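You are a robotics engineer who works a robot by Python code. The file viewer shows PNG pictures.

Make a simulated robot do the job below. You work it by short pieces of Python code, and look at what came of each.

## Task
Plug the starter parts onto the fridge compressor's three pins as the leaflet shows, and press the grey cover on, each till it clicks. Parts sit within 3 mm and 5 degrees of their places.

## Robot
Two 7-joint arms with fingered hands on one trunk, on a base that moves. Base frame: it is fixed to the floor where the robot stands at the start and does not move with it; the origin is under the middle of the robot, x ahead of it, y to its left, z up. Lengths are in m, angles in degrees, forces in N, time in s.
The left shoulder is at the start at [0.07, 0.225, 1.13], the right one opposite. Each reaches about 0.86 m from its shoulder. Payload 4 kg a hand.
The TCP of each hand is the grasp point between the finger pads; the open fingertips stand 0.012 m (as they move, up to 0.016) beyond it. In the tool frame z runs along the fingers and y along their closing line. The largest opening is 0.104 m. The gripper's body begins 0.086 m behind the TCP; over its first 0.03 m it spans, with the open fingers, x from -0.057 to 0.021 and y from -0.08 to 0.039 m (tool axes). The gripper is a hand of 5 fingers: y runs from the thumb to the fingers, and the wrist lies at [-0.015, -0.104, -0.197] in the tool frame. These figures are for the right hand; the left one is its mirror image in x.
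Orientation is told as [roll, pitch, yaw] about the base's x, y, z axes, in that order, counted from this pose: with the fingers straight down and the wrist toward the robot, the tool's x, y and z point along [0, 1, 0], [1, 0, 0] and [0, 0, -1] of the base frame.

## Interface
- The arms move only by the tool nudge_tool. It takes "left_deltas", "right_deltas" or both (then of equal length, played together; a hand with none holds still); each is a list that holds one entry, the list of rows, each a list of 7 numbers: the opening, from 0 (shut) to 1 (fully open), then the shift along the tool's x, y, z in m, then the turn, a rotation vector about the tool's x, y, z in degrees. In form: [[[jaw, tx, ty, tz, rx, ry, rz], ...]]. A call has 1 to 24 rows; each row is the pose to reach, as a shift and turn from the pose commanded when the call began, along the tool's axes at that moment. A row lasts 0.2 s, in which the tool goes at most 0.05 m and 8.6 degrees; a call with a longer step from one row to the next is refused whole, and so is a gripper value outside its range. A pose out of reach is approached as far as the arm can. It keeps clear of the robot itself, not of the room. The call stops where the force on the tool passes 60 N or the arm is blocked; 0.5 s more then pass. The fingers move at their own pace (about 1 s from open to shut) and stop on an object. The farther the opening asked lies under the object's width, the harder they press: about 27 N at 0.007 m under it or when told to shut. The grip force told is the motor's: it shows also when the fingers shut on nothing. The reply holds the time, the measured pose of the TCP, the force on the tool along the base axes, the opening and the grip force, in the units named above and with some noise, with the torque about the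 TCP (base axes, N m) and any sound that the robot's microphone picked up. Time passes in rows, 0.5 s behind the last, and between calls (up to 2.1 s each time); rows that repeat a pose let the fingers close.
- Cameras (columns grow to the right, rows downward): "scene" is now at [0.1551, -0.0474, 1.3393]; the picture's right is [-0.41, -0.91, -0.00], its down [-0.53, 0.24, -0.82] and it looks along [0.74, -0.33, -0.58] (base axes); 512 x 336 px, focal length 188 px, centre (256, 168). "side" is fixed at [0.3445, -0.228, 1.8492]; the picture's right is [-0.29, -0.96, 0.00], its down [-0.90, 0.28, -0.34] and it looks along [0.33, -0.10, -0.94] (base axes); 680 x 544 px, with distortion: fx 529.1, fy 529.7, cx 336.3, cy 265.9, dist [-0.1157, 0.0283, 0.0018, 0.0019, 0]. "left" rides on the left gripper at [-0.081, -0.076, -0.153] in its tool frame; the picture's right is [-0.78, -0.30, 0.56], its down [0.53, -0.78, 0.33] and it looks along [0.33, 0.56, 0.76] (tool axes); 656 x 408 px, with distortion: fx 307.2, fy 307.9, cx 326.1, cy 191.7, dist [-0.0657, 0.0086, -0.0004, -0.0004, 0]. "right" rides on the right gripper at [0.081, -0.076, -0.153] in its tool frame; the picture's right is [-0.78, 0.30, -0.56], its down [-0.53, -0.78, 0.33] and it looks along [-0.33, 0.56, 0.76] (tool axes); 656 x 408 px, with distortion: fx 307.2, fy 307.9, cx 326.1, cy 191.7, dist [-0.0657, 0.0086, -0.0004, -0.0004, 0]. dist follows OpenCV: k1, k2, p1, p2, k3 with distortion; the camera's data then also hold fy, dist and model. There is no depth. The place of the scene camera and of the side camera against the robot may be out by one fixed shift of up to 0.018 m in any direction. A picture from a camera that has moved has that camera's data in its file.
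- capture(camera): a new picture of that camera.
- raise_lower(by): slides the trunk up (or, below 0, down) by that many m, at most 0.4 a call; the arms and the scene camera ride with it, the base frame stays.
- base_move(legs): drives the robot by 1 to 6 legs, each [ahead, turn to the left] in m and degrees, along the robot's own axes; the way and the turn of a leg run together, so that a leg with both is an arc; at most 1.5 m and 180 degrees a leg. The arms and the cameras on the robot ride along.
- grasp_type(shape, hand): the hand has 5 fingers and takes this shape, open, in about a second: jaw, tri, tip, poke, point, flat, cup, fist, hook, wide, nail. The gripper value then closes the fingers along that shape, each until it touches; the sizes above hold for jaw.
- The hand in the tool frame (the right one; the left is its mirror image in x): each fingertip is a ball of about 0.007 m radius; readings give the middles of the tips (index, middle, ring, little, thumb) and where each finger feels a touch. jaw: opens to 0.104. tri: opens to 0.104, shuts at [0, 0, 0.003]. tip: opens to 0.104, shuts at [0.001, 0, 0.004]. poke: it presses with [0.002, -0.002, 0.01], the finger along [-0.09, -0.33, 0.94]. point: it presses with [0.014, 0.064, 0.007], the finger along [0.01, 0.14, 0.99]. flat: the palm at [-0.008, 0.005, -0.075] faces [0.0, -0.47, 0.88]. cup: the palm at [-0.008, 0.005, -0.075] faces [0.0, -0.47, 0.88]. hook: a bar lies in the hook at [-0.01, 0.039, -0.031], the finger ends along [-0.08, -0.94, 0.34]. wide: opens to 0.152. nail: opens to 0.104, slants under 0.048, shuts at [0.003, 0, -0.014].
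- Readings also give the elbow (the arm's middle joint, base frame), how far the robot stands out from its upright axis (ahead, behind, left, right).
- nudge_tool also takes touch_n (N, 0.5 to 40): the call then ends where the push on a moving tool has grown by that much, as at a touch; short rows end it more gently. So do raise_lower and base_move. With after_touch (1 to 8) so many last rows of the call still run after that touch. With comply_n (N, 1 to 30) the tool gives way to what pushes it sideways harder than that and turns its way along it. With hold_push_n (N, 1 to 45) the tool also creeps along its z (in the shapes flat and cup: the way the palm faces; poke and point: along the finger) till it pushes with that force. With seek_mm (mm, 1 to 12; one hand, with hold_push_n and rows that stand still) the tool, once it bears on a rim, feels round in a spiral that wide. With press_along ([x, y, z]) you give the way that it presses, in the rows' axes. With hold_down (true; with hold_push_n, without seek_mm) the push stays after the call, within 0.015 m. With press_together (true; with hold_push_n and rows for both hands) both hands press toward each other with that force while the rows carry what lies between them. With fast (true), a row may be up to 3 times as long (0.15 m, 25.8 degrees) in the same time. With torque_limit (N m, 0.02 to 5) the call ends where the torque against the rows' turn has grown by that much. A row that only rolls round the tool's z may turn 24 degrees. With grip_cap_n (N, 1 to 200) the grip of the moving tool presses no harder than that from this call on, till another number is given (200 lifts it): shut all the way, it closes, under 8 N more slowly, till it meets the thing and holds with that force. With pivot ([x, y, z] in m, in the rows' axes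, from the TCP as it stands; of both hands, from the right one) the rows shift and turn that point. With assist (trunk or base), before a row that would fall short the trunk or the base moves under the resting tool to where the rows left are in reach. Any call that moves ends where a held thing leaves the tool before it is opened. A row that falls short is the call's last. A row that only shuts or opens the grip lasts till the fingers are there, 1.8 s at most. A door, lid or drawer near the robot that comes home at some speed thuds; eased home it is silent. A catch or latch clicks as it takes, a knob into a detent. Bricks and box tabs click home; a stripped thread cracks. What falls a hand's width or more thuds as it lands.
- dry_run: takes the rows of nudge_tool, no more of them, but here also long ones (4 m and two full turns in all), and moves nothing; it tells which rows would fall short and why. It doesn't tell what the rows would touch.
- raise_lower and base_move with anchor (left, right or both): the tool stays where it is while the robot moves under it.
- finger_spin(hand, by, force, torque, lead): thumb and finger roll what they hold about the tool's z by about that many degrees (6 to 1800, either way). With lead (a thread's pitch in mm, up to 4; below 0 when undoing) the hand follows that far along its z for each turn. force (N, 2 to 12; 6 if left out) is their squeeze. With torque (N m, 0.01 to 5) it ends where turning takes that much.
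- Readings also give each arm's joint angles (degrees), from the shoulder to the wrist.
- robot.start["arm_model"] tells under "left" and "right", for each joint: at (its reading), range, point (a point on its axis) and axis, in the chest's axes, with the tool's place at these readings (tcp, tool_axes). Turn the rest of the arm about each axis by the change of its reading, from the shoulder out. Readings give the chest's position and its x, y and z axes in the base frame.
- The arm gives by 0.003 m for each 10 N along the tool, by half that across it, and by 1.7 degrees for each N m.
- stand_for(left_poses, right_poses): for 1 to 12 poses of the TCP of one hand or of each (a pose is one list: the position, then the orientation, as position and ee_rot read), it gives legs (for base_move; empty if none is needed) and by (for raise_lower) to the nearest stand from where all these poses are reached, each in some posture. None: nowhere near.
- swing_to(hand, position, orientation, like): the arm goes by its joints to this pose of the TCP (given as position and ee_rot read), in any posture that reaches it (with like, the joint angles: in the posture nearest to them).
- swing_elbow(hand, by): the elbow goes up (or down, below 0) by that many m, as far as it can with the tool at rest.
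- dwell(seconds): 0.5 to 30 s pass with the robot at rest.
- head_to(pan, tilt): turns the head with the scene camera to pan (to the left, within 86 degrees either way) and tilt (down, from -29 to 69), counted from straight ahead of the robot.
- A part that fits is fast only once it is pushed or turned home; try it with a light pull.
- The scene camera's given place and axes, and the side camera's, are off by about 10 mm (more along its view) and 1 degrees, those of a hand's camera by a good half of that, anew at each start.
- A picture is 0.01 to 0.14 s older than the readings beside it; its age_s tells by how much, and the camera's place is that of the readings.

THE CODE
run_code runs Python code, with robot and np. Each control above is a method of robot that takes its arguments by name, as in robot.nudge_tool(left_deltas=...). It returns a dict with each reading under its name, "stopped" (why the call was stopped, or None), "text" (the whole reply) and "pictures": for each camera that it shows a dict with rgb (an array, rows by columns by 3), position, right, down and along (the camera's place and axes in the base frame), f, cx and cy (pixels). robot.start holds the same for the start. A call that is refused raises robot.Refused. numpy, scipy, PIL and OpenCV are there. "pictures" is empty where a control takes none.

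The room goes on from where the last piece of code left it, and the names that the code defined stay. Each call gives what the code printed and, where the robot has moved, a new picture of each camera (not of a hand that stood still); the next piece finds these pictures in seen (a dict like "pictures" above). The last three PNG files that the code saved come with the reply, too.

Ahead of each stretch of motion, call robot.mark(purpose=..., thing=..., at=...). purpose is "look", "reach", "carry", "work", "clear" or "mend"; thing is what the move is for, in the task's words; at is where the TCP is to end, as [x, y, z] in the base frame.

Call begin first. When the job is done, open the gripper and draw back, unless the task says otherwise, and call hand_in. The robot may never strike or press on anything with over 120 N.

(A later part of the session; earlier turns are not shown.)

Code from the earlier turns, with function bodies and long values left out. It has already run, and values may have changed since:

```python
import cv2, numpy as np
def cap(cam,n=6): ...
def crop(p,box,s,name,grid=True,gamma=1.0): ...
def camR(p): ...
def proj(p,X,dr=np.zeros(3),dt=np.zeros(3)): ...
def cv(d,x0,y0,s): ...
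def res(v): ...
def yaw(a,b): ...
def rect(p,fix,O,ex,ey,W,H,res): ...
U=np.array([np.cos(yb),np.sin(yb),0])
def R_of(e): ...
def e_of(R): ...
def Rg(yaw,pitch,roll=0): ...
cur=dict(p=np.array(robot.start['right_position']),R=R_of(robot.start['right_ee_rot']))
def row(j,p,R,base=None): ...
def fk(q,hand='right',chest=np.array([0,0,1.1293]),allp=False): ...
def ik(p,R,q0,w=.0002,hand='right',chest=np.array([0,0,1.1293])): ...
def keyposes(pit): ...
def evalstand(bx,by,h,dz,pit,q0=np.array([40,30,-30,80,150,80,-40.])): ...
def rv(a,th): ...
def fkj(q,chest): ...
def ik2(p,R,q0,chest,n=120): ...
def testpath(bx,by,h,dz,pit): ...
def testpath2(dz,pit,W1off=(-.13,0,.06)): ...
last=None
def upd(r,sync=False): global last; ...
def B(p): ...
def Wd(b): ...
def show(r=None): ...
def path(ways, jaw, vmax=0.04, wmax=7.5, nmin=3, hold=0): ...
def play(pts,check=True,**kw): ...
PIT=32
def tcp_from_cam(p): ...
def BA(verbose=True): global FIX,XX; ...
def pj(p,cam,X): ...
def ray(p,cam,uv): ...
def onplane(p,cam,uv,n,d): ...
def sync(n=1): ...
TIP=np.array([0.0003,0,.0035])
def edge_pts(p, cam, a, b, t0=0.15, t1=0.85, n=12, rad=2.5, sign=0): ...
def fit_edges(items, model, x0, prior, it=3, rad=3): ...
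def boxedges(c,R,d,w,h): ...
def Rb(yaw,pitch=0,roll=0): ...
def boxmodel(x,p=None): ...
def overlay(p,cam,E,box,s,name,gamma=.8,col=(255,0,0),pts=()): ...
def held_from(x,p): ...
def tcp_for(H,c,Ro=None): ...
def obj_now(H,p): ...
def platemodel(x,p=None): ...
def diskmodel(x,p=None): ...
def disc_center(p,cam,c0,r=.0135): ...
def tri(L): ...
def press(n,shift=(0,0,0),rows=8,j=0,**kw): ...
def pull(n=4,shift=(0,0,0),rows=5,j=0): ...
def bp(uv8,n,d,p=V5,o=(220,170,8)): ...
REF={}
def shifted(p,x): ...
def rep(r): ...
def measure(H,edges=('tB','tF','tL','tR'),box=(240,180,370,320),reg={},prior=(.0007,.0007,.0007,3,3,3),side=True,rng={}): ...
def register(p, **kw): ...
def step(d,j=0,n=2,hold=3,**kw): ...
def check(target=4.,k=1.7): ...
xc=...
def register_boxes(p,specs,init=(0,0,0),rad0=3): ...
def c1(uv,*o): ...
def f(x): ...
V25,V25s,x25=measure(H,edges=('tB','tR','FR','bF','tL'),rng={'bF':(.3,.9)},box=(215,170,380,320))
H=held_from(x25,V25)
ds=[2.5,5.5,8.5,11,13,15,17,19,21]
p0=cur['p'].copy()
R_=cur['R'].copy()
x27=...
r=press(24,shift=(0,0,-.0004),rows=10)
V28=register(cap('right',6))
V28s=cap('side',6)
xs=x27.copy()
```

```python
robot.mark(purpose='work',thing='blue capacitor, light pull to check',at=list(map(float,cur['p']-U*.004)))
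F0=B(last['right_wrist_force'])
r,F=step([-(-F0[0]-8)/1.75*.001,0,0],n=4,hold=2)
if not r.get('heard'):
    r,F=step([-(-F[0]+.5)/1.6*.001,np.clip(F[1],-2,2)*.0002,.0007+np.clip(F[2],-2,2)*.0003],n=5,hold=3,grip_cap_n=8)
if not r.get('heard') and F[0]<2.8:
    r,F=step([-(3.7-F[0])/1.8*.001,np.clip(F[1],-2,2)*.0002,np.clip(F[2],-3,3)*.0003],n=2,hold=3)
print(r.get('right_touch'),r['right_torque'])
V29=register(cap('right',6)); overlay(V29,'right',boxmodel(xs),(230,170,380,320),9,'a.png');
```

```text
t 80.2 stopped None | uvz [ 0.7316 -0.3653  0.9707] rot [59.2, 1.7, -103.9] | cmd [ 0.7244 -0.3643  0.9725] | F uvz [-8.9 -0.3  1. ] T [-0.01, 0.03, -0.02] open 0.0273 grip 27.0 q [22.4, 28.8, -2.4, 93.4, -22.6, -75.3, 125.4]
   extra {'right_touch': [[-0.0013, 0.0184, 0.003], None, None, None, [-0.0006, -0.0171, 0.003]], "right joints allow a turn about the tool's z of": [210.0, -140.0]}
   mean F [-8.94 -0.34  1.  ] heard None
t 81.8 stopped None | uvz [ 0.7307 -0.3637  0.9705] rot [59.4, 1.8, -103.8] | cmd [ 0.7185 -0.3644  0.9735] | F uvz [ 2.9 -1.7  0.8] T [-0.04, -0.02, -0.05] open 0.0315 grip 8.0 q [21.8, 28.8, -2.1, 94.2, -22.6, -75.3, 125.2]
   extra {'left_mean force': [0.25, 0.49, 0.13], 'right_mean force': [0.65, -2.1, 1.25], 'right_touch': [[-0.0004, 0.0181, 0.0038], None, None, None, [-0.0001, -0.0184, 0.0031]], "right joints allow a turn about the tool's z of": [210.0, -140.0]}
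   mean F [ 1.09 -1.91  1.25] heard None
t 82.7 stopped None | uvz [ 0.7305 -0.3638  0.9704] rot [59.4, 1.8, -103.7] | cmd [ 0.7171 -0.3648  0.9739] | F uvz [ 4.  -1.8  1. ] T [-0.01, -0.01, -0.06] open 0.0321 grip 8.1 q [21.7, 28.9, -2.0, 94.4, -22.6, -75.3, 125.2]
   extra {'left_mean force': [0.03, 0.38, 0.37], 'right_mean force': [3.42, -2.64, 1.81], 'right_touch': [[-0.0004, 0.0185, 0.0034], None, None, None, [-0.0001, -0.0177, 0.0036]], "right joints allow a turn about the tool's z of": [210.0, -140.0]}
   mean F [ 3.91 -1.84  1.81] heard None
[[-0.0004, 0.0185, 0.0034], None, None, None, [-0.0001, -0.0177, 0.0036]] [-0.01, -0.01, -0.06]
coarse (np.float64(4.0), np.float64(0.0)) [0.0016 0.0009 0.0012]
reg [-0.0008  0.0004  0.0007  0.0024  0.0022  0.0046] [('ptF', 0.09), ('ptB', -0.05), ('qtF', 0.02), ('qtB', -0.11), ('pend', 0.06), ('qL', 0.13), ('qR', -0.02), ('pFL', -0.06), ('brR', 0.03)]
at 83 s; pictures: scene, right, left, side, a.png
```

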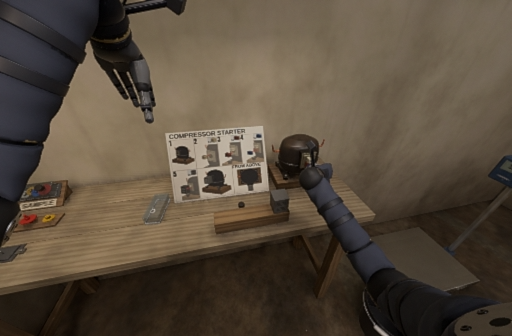

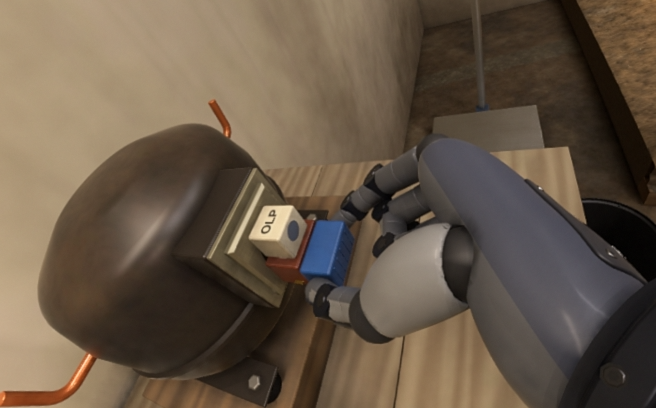

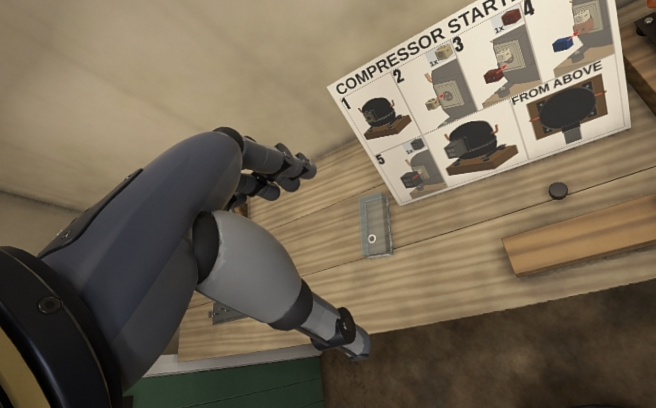

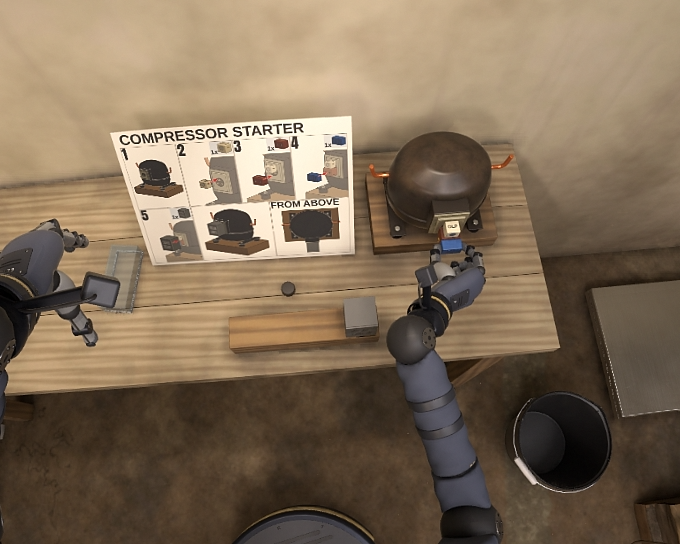

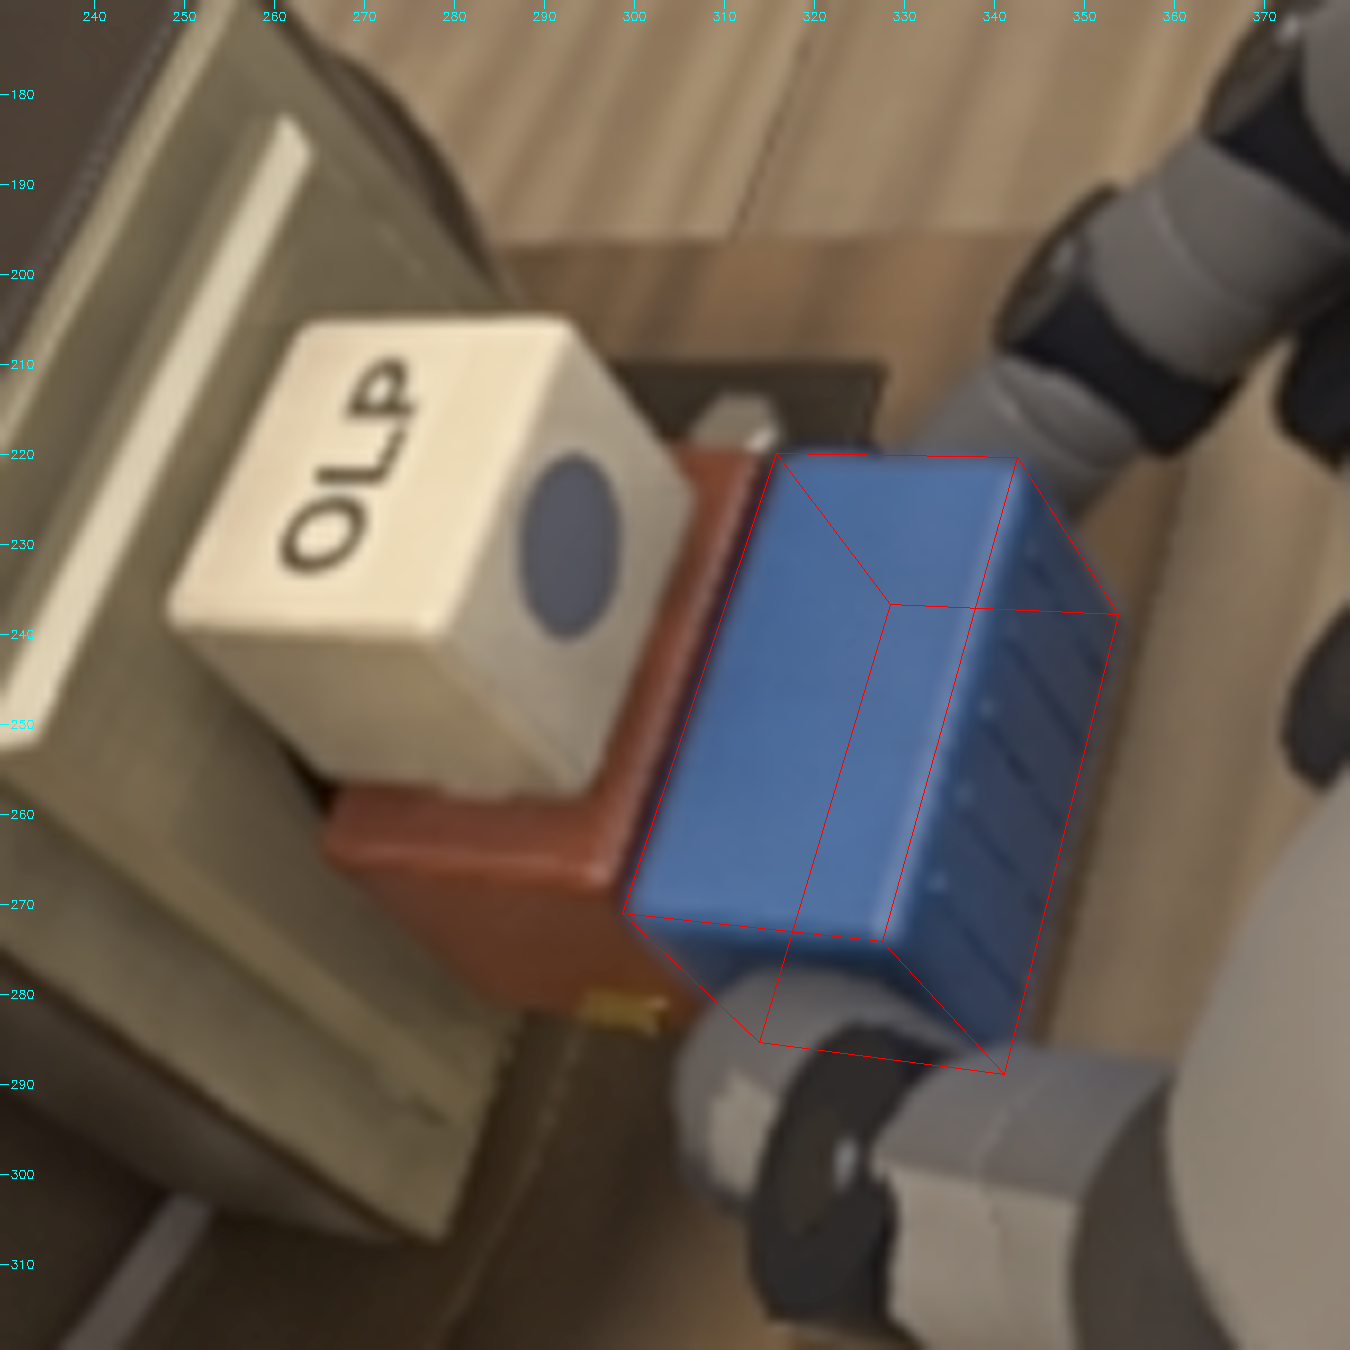

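```python
robot.mark(purpose='clear',thing='blue capacitor',at=list(map(float,Wd([.69,-.362,.978]))))
p0=cur['p'].copy(); R_=cur['R'].copy(); d=Wd([.002,-.0003,0])
r=play([(0,p0+d,R_),(.48,p0+d,R_),(.55,p0+d,R_)],check=False); rep(r)
print(sync())
Rc_=Rg(-12.5+xc[3],PIT); gc=Wd([.6285,xc[1],xc[2]+.001]); Tc=gc-Rc_@TIP
robot.mark(purpose='reach',thing='grey cover',at=list(map(float,Tc)))
ways=[(cur['p']+Wd([-.035,0,.004]),cur['R']),(Wd([.655,-.31,.985]),Rc_),(Tc+Wd([-.012,-.025,.072]),Rc_),(Tc+Wd([-.022,0,.06]),Rc_)]
pts=path(ways,(.55,.9),vmax=.03); print(len(pts))
r=play(pts); rep(r)
upd(robot.grasp_type(shape='tri',hand='right')); show(); print(last['right_fingertips'])
V30=cap('right',6); V30s=cap('side',6); ft=np.array(last['right_fingertips']); tp,tR=tcp_from_cam(V30); print(B(tp),e_of(tR))
overlay(V30,'right',boxmodel(xc),(260,130,460,380),5,'a.png')
crop(V30s,(310,195,500,390),6,'b.png',gamma=.8);
```

```text
t 84.6 stopped None | uvz [ 0.7302 -0.3654  0.9693] rot [59.3, 1.8, -103.7] | cmd [ 0.7191 -0.3651  0.9739] | F uvz [ 0.3 -0.6 -0.4] T [-0.01, 0.01, 0.01] open 0.0566 grip 0.1 q [21.7, 28.9, -2.0, 94.2, -22.5, -75.2, 125.2]
   extra {'left_mean force': [0.24, -0.08, 0.15], 'right_mean force': [-0.13, -0.31, -0.02], "right joints allow a turn about the tool's z of": [210.0, -140.0]}
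['clock: 84.6']
(array([ 0.7283, -0.3641,  0.9679]), array([  59.1367,    1.8278, -103.7372]))
10
t 87.1 stopped None | uvz [ 0.6042 -0.1938  0.9722] rot [58.1, -0.3, -102.2] | cmd [ 0.6034 -0.1936  0.9703] | F uvz [-0.2 -0.  -0.4] T [-0.03, 0.0, 0.0] open 0.0933 grip 0.0 q [13.9, 15.7, -19.9, 118.2, -42.8, -99.2, 125.7]
   extra {"right joints allow a turn about the tool's z of": [70.0, -160.0]}
['clock: 87.1']
t 88.0 stopped None | uvz [ 0.6053 -0.1946  0.9733] rot [58.1, -0.3, -102.1] | cmd [ 0.6034 -0.1936  0.9703] | F uvz [ 0.2 -0.7 -0.3] T [-0.01, 0.03, 0.01] open 0.102 grip 0.1 q [14.0, 15.7, -19.9, 118.2, -42.7, -99.2, 125.6]
[[0.0081, 0.0552, 0.0044], [-0.0093, 0.0548, 0.0054], [-0.0252, -0.0077, -0.0555], [-0.0362, -0.0095, -0.0627], [0.0007, -0.0588, 0.0015]]
[ 0.6037 -0.1929  0.9715] [  57.9718   -0.26   -102.3134]
at 88 s; pictures: scene, right, side, a.png, b.png
```

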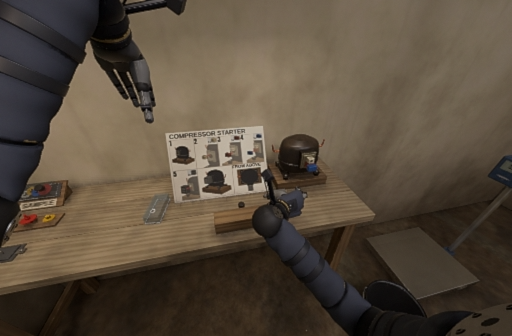

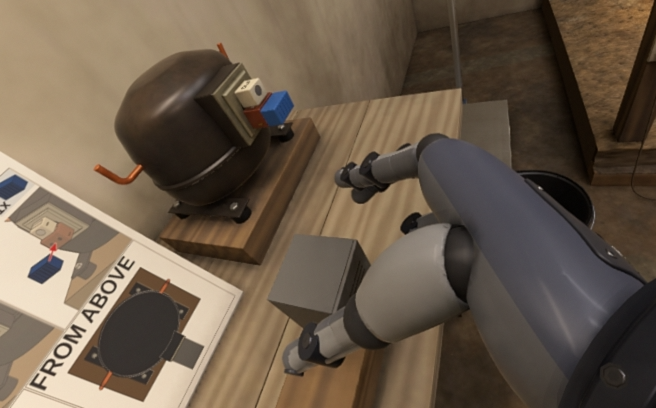

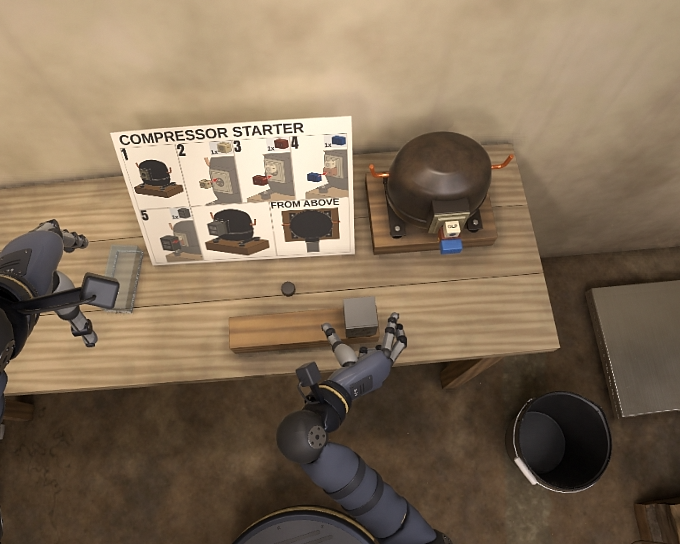

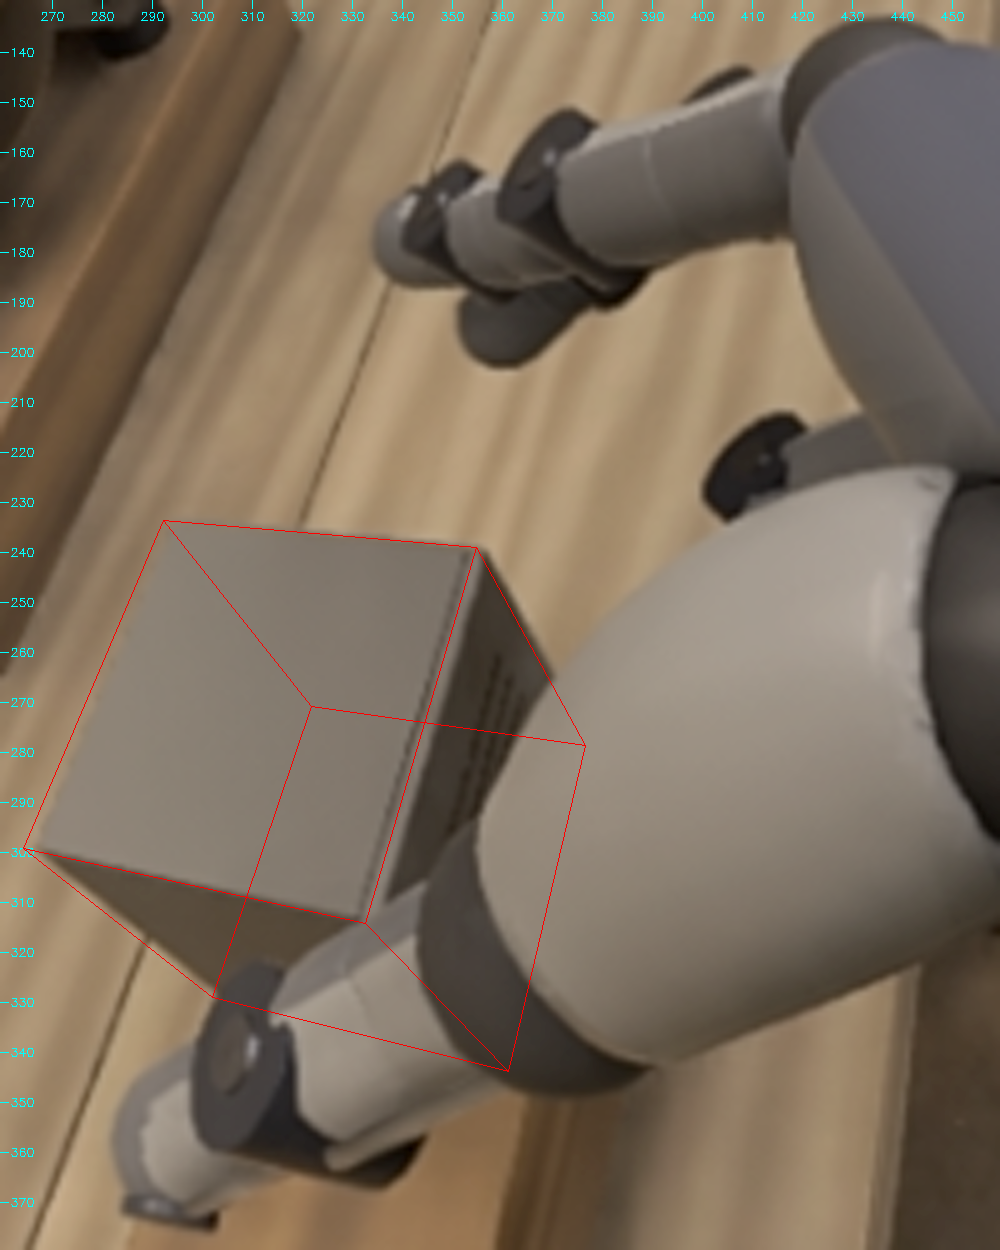

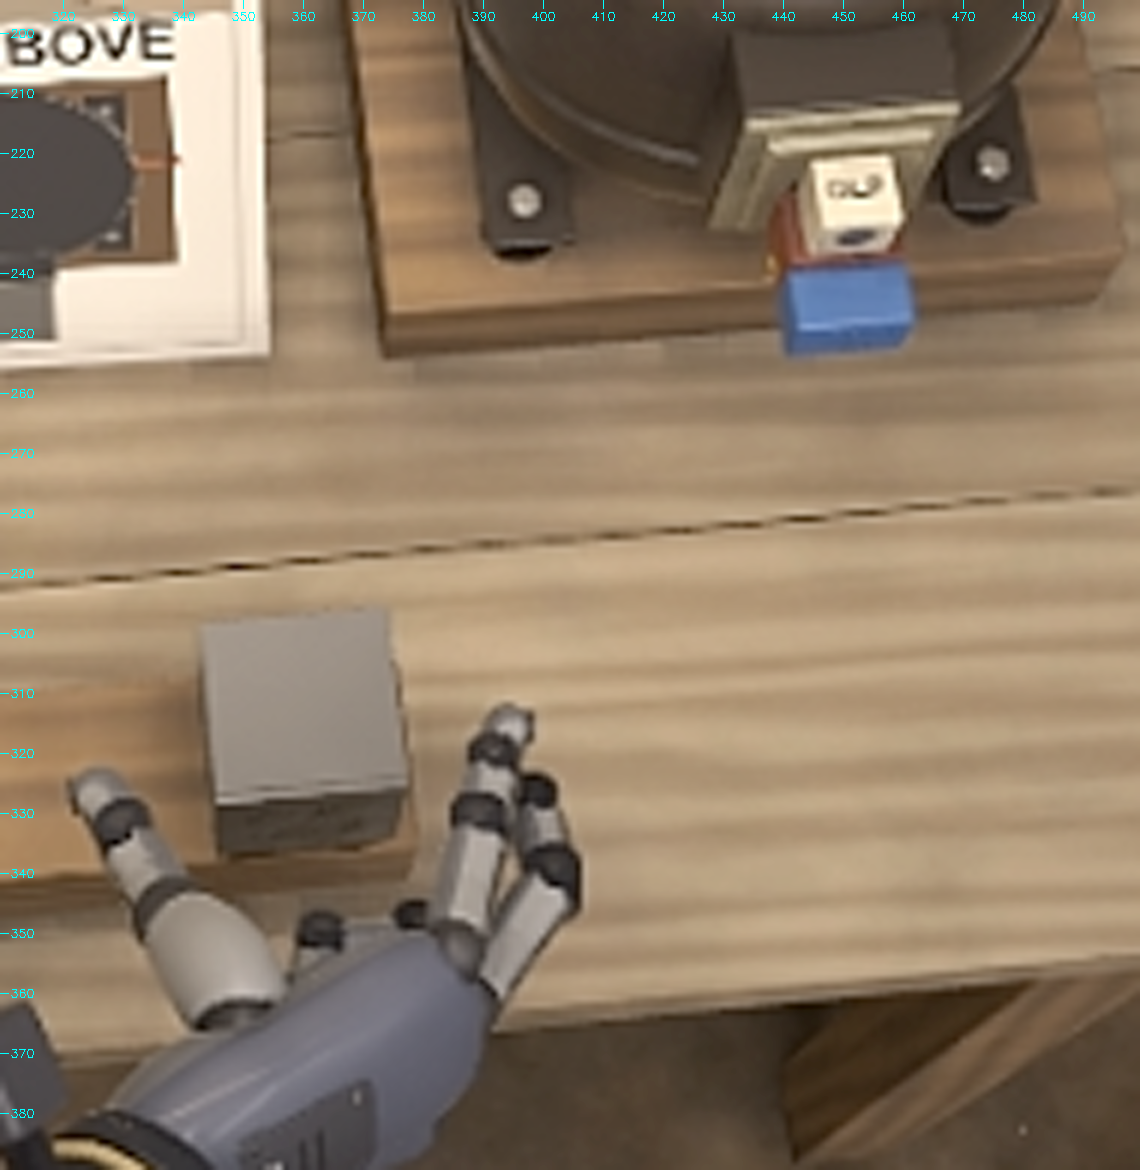

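```python
V30r=register_boxes(V30,[(xc,['tB','tR',('tL',.1,.8),'tF',('BL',.15,.8),('FR',.1,.5)])],init=(.001,0,.0005))
cur['p'],cur['R']=tcp_from_cam(V30r); print(B(cur['p']))
Tc=Wd([.6228,xc[1],xc[2]+.0025])
robot.mark(purpose='reach',thing='grey cover',at=list(map(float,Tc)))
r=play(path([(Tc+Wd([-.007,0,.014]),Rc_),(Tc,Rc_)],(1,.72),vmax=.018,hold=1)); rep(r)
V31=cap('right',8); V31s=cap('side',6)
F=B(r['right_wrist_force'])
if r['stopped'] is None and np.linalg.norm(F)<3:
    r=play([(.58,cur['p'],cur['R']),(0,cur['p'],cur['R']),(0,cur['p'],cur['R'])],check=False,grip_cap_n=200); rep(r); print(r['right_fingertips'],r.get('right_touch'))
V32=cap('right',8); V32s=cap('side',6)
overlay(V31,'right',boxmodel(xc),(240,150,420,350),6,'a.png'); overlay(V32,'right',boxmodel(xc),(240,150,420,350),6,'b.png'); overlay(V32s,'side',boxmodel(xc),(315,285,415,385),11,'c.png');
```

```text
reg [0.0012 0.0006 0.0006 0.021  0.0185 0.007 ] [0.02, -0.3, 0.07, 0.19, -0.05, 0.33]
[ 0.6049 -0.1923  0.9721]
t 89.7 stopped None | uvz [ 0.6234 -0.1944  0.9097] rot [58.2, 0.2, -101.8] | cmd [ 0.6228 -0.1936  0.9102] | F uvz [ 0.1 -0.8 -0.3] T [0.0, -0.01, 0.0] open 0.0759 grip 0.1 q [10.9, 16.4, -20.6, 108.8, -42.4, -90.5, 135.2]
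   extra {"right joints allow a turn about the tool's z of": [90.0, -170.0]}
['clock: 89.7']
t 91.4 stopped None | uvz [ 0.6234 -0.1943  0.9097] rot [58.2, 0.2, -101.7] | cmd [ 0.6228 -0.1936  0.9102] | F uvz [0.5 0.2 0. ] T [0.01, 0.03, 0.01] open 0.0495 grip 26.9 q [11.0, 16.4, -20.6, 108.8, -42.4, -90.5, 135.2]
   extra {'left_mean force': [-0.04, -0.05, 0.0], 'right_mean force': [-0.04, 0.01, 0.01], 'right_touch': [[0.0093, 0.028, 0.0041], [-0.0085, 0.0273, 0.003], None, None, [-0.0007, -0.0276, 0.0037]], "right joints allow a turn about the tool's z of": [90.0, -170.0]}
['clock: 91.4']
[[0.0083, 0.0331, 0.0042], [-0.0083, 0.0333, 0.0033], [-0.0239, -0.007, -0.0579], [-0.0361, -0.0081, -0.0645], [-0.0005, -0.0326, 0.0029]] [[0.0093, 0.028, 0.0041], [-0.0085, 0.0273, 0.003], None, None, [-0.0007, -0.0276, 0.0037]]
at 91 s; pictures: scene, right, side, a.png, b.png, c.png
```

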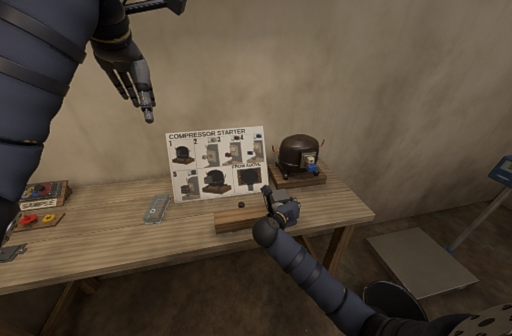

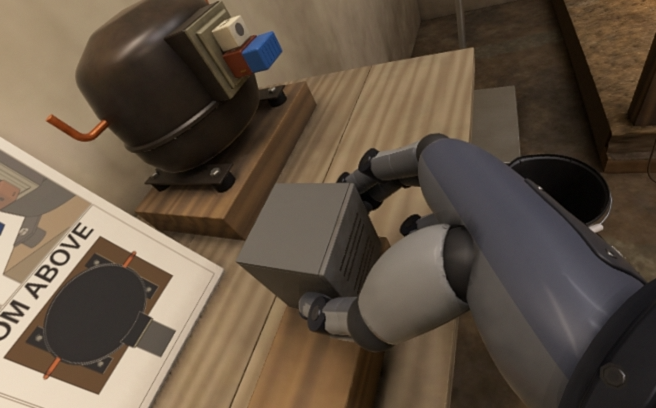

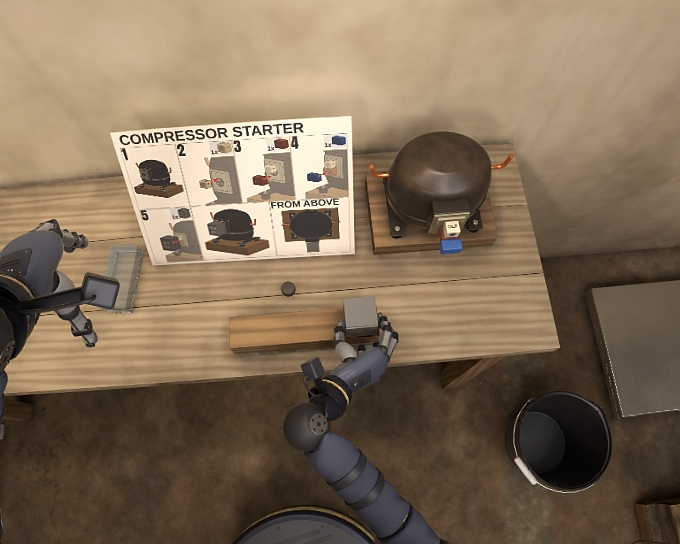

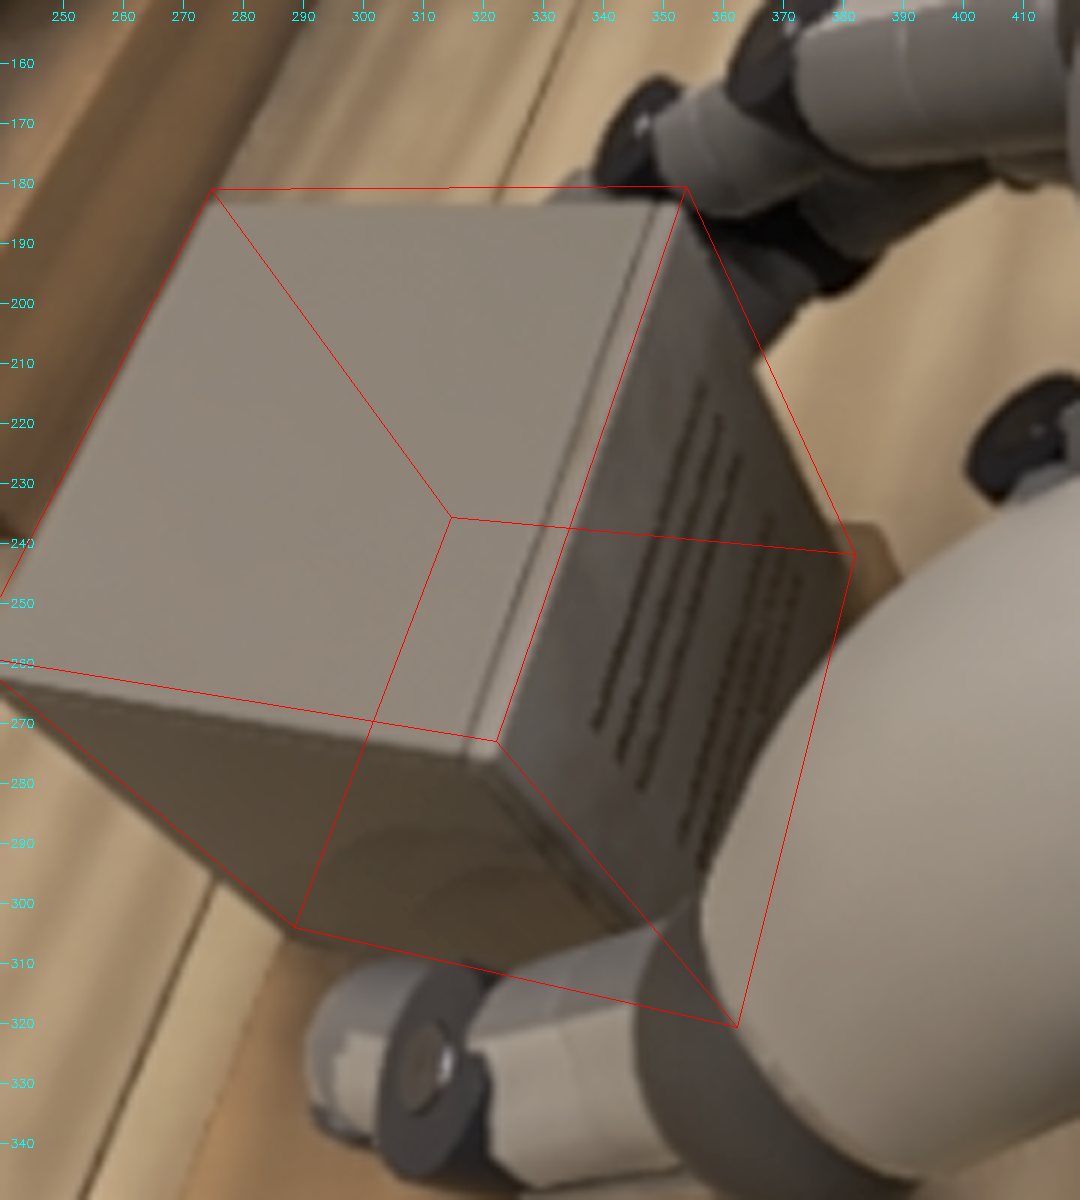

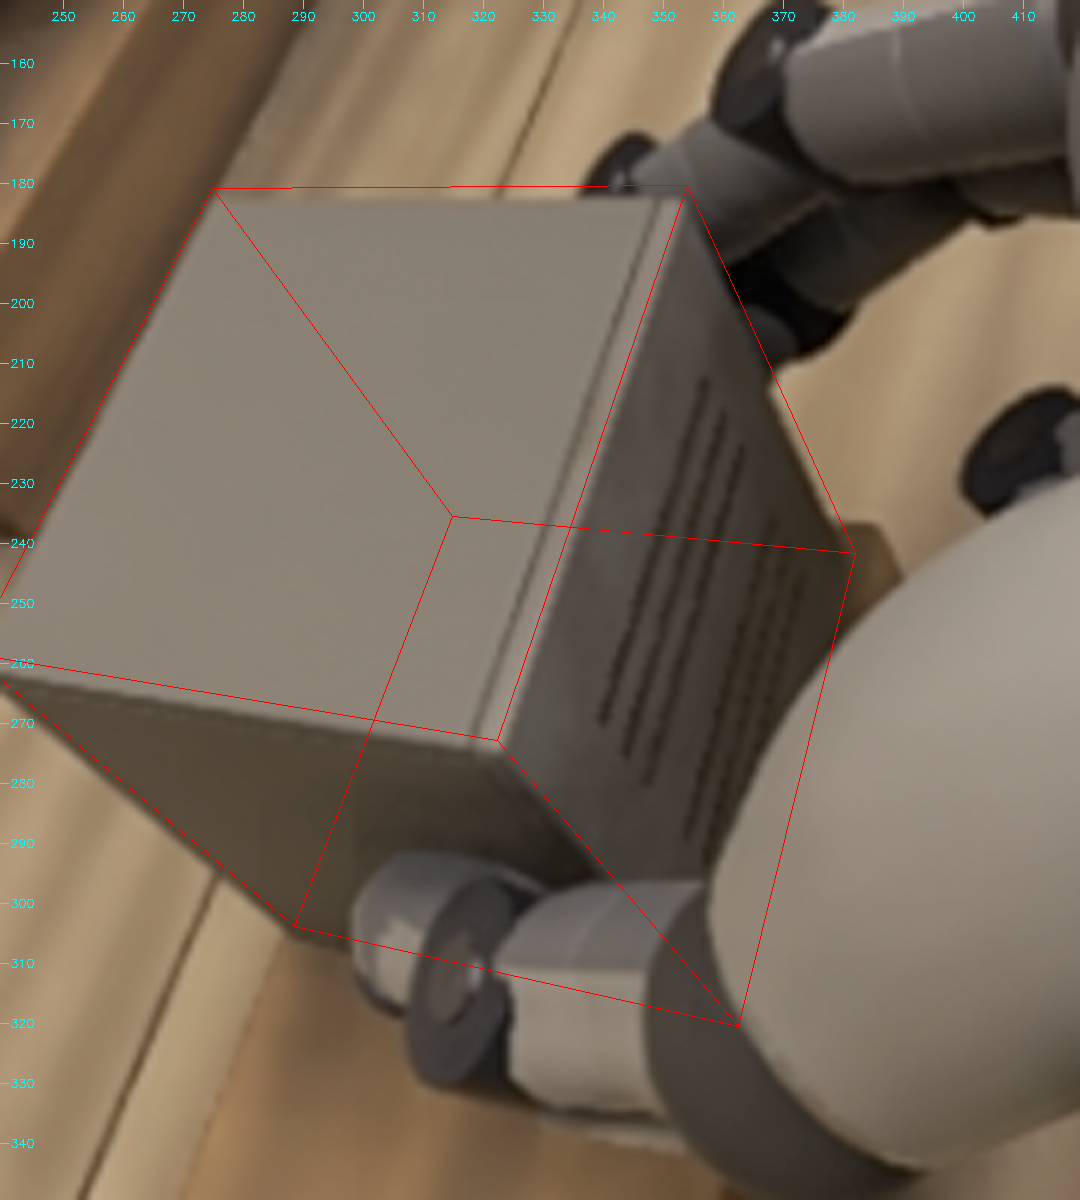

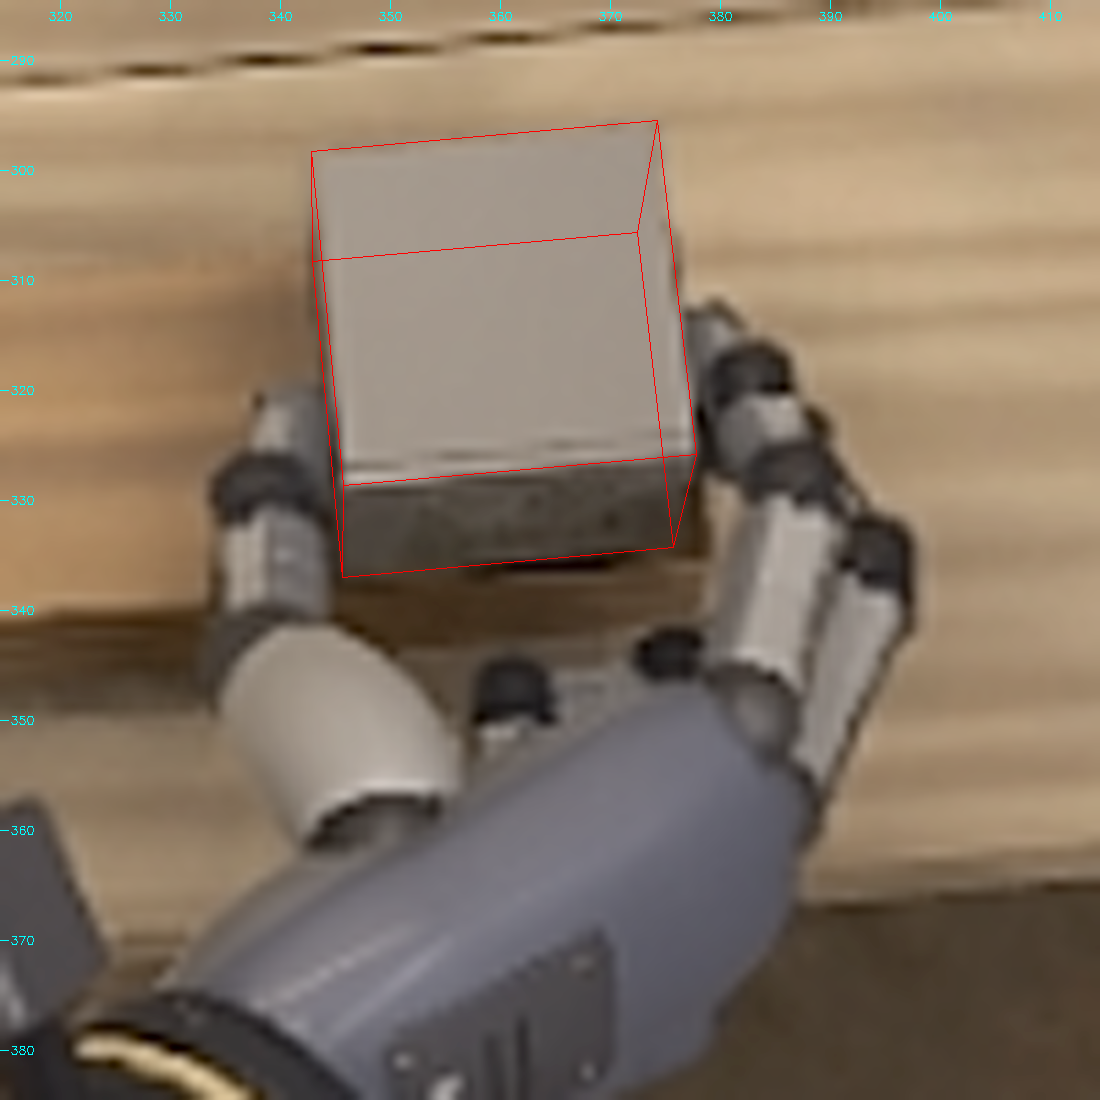

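```python
ce=['tB','tR','tL','tF',('BL',.15,.85),('FR',.1,.85),('bL',.02,.18)]
V31r=register_boxes(V31,[(xc,ce)],init=(-.0003,-.0012,0))
print(B(tcp_from_cam(V31r)[0]))
q=dict(V32); 
for k in('position','right','down','along'): q[k]=V31r[k]
it=[(q,'right')+(e if isinstance(e,tuple) else (e,.15,.85)) for e in ce[:-1]]+[(q,'right','FL',.1,.4)]
it31=[(V31r,)+i[1:] for i in it]
x31,sd=fit_edges(it31,boxmodel,xc,[.0003,.0003,.0003,.3,.02,.02,.001,.001,.001],rad=2); print(x31,sd)
x32,sd=fit_edges(it,boxmodel,x31,[.001,.001,.0002,1,.5,.5,1e-5,1e-5,1e-5],rad=2.5); print(x32,sd)
H=held_from(x32,q); print(H); cur['p'],cur['R']=tcp_from_cam(q)
overlay(q,'right',boxmodel(x32),(225,160,405,340),7,'c.png')
T,R=tcp_for(H,[.683,-.3629,.9797],Rb(.4,0,0))
robot.mark(purpose='carry',thing='grey cover',at=list(map(float,tcp_for(H,[.745,-.3629,.9797])[0])))
ways=[(cur['p']+Wd([0,-.002,.022]),cur['R']),(Wd([.638,-.27,.972]),R),(T+Wd([-.014,.012,.0]),R),(T,R)]
pts=path(ways,0,vmax=.026,hold=1); print(len(pts))
r=play(pts); rep(r); print(r.get('right_touch'))
V33=cap('right',8); V33s=cap('side',8); x=obj_now(H,V33); print(x)
overlay(V33,'right',list(REF.values())+list(boxmodel(x).values()),(140,130,400,340),6,'a.png'); overlay(V33s,'side',boxmodel(x),(415,200,505,300),11,'b.png');
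```

```text
reg [-0.0001 -0.0007  0.0009 -0.1581  0.1055 -0.058 ] [-0.03, -0.14, -0.03, 0.13, -0.23, 0.31, 0.36]
[ 0.6228 -0.1937  0.909 ]
edge res [('tB', -0.07, 0.14), ('tR', -0.15, 0.12), ('tL', 0.16, 0.09), ('tF', 0.13, 0.07), ('BL', -0.14, 0.11), ('FR', 0.27, 0.37), ('FL', -0.05, 0.19)]
[ 0.634  -0.1936  0.9077  0.4828 -0.0043 -0.0045  0.0548  0.0554  0.0656] [0.0002 0.0002 0.0003 0.1092 0.0205 0.0201 0.0002 0.0002 0.0006]
edge res [('tB', 0.18, 0.12), ('tR', -0.33, 0.26), ('tL', 0.07, 0.08), ('tF', -0.0, 0.09), ('BL', 0.04, 0.06), ('FR', 0.09, 0.37), ('FL', 0.07, 0.39)]
[ 0.6339 -0.1942  0.9078  0.7    -0.3318 -0.1706  0.0548  0.0554  0.0656] [0.0002 0.0001 0.0001 0.1017 0.1603 0.1427 0.     0.     0.    ]
{'t': array([0.0048, 0.0006, 0.0101]), 'R': array([[ 0.5321, -0.0038,  0.8466],
       [-0.0001, -1.    , -0.0044],
       [ 0.8467,  0.0022, -0.5321]]), 'dims': array([0.0548, 0.0554, 0.0656])}
11
t 93.9 stopped None | uvz [ 0.6695 -0.3644  0.9825] rot [58.2, 0.1, -102.2] | cmd [ 0.6719 -0.3624  0.981 ] | F uvz [ 0.1 -0.5 -0.7] T [0.04, 0.01, -0.03] open 0.0447 grip 26.9 q [12.1, 31.9, 1.3, 109.0, -19.6, -81.5, 122.4]
   extra {'right_touch': [[0.0079, 0.0285, 0.0034], [-0.0095, 0.0278, 0.0038], None, None, [-0.0001, -0.0284, 0.0026]], "right joints allow a turn about the tool's z of": [230.0, -140.0]}
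['clock: 93.9']
[[0.0079, 0.0285, 0.0034], [-0.0095, 0.0278, 0.0038], None, None, [-0.0001, -0.0284, 0.0026]]
[ 0.6805 -0.3635  0.9814  0.2347 -0.3086 -0.1167  0.0548  0.0554  0.0656]
at 94 s; pictures: scene, right, side, c.png, a.png, b.png
```

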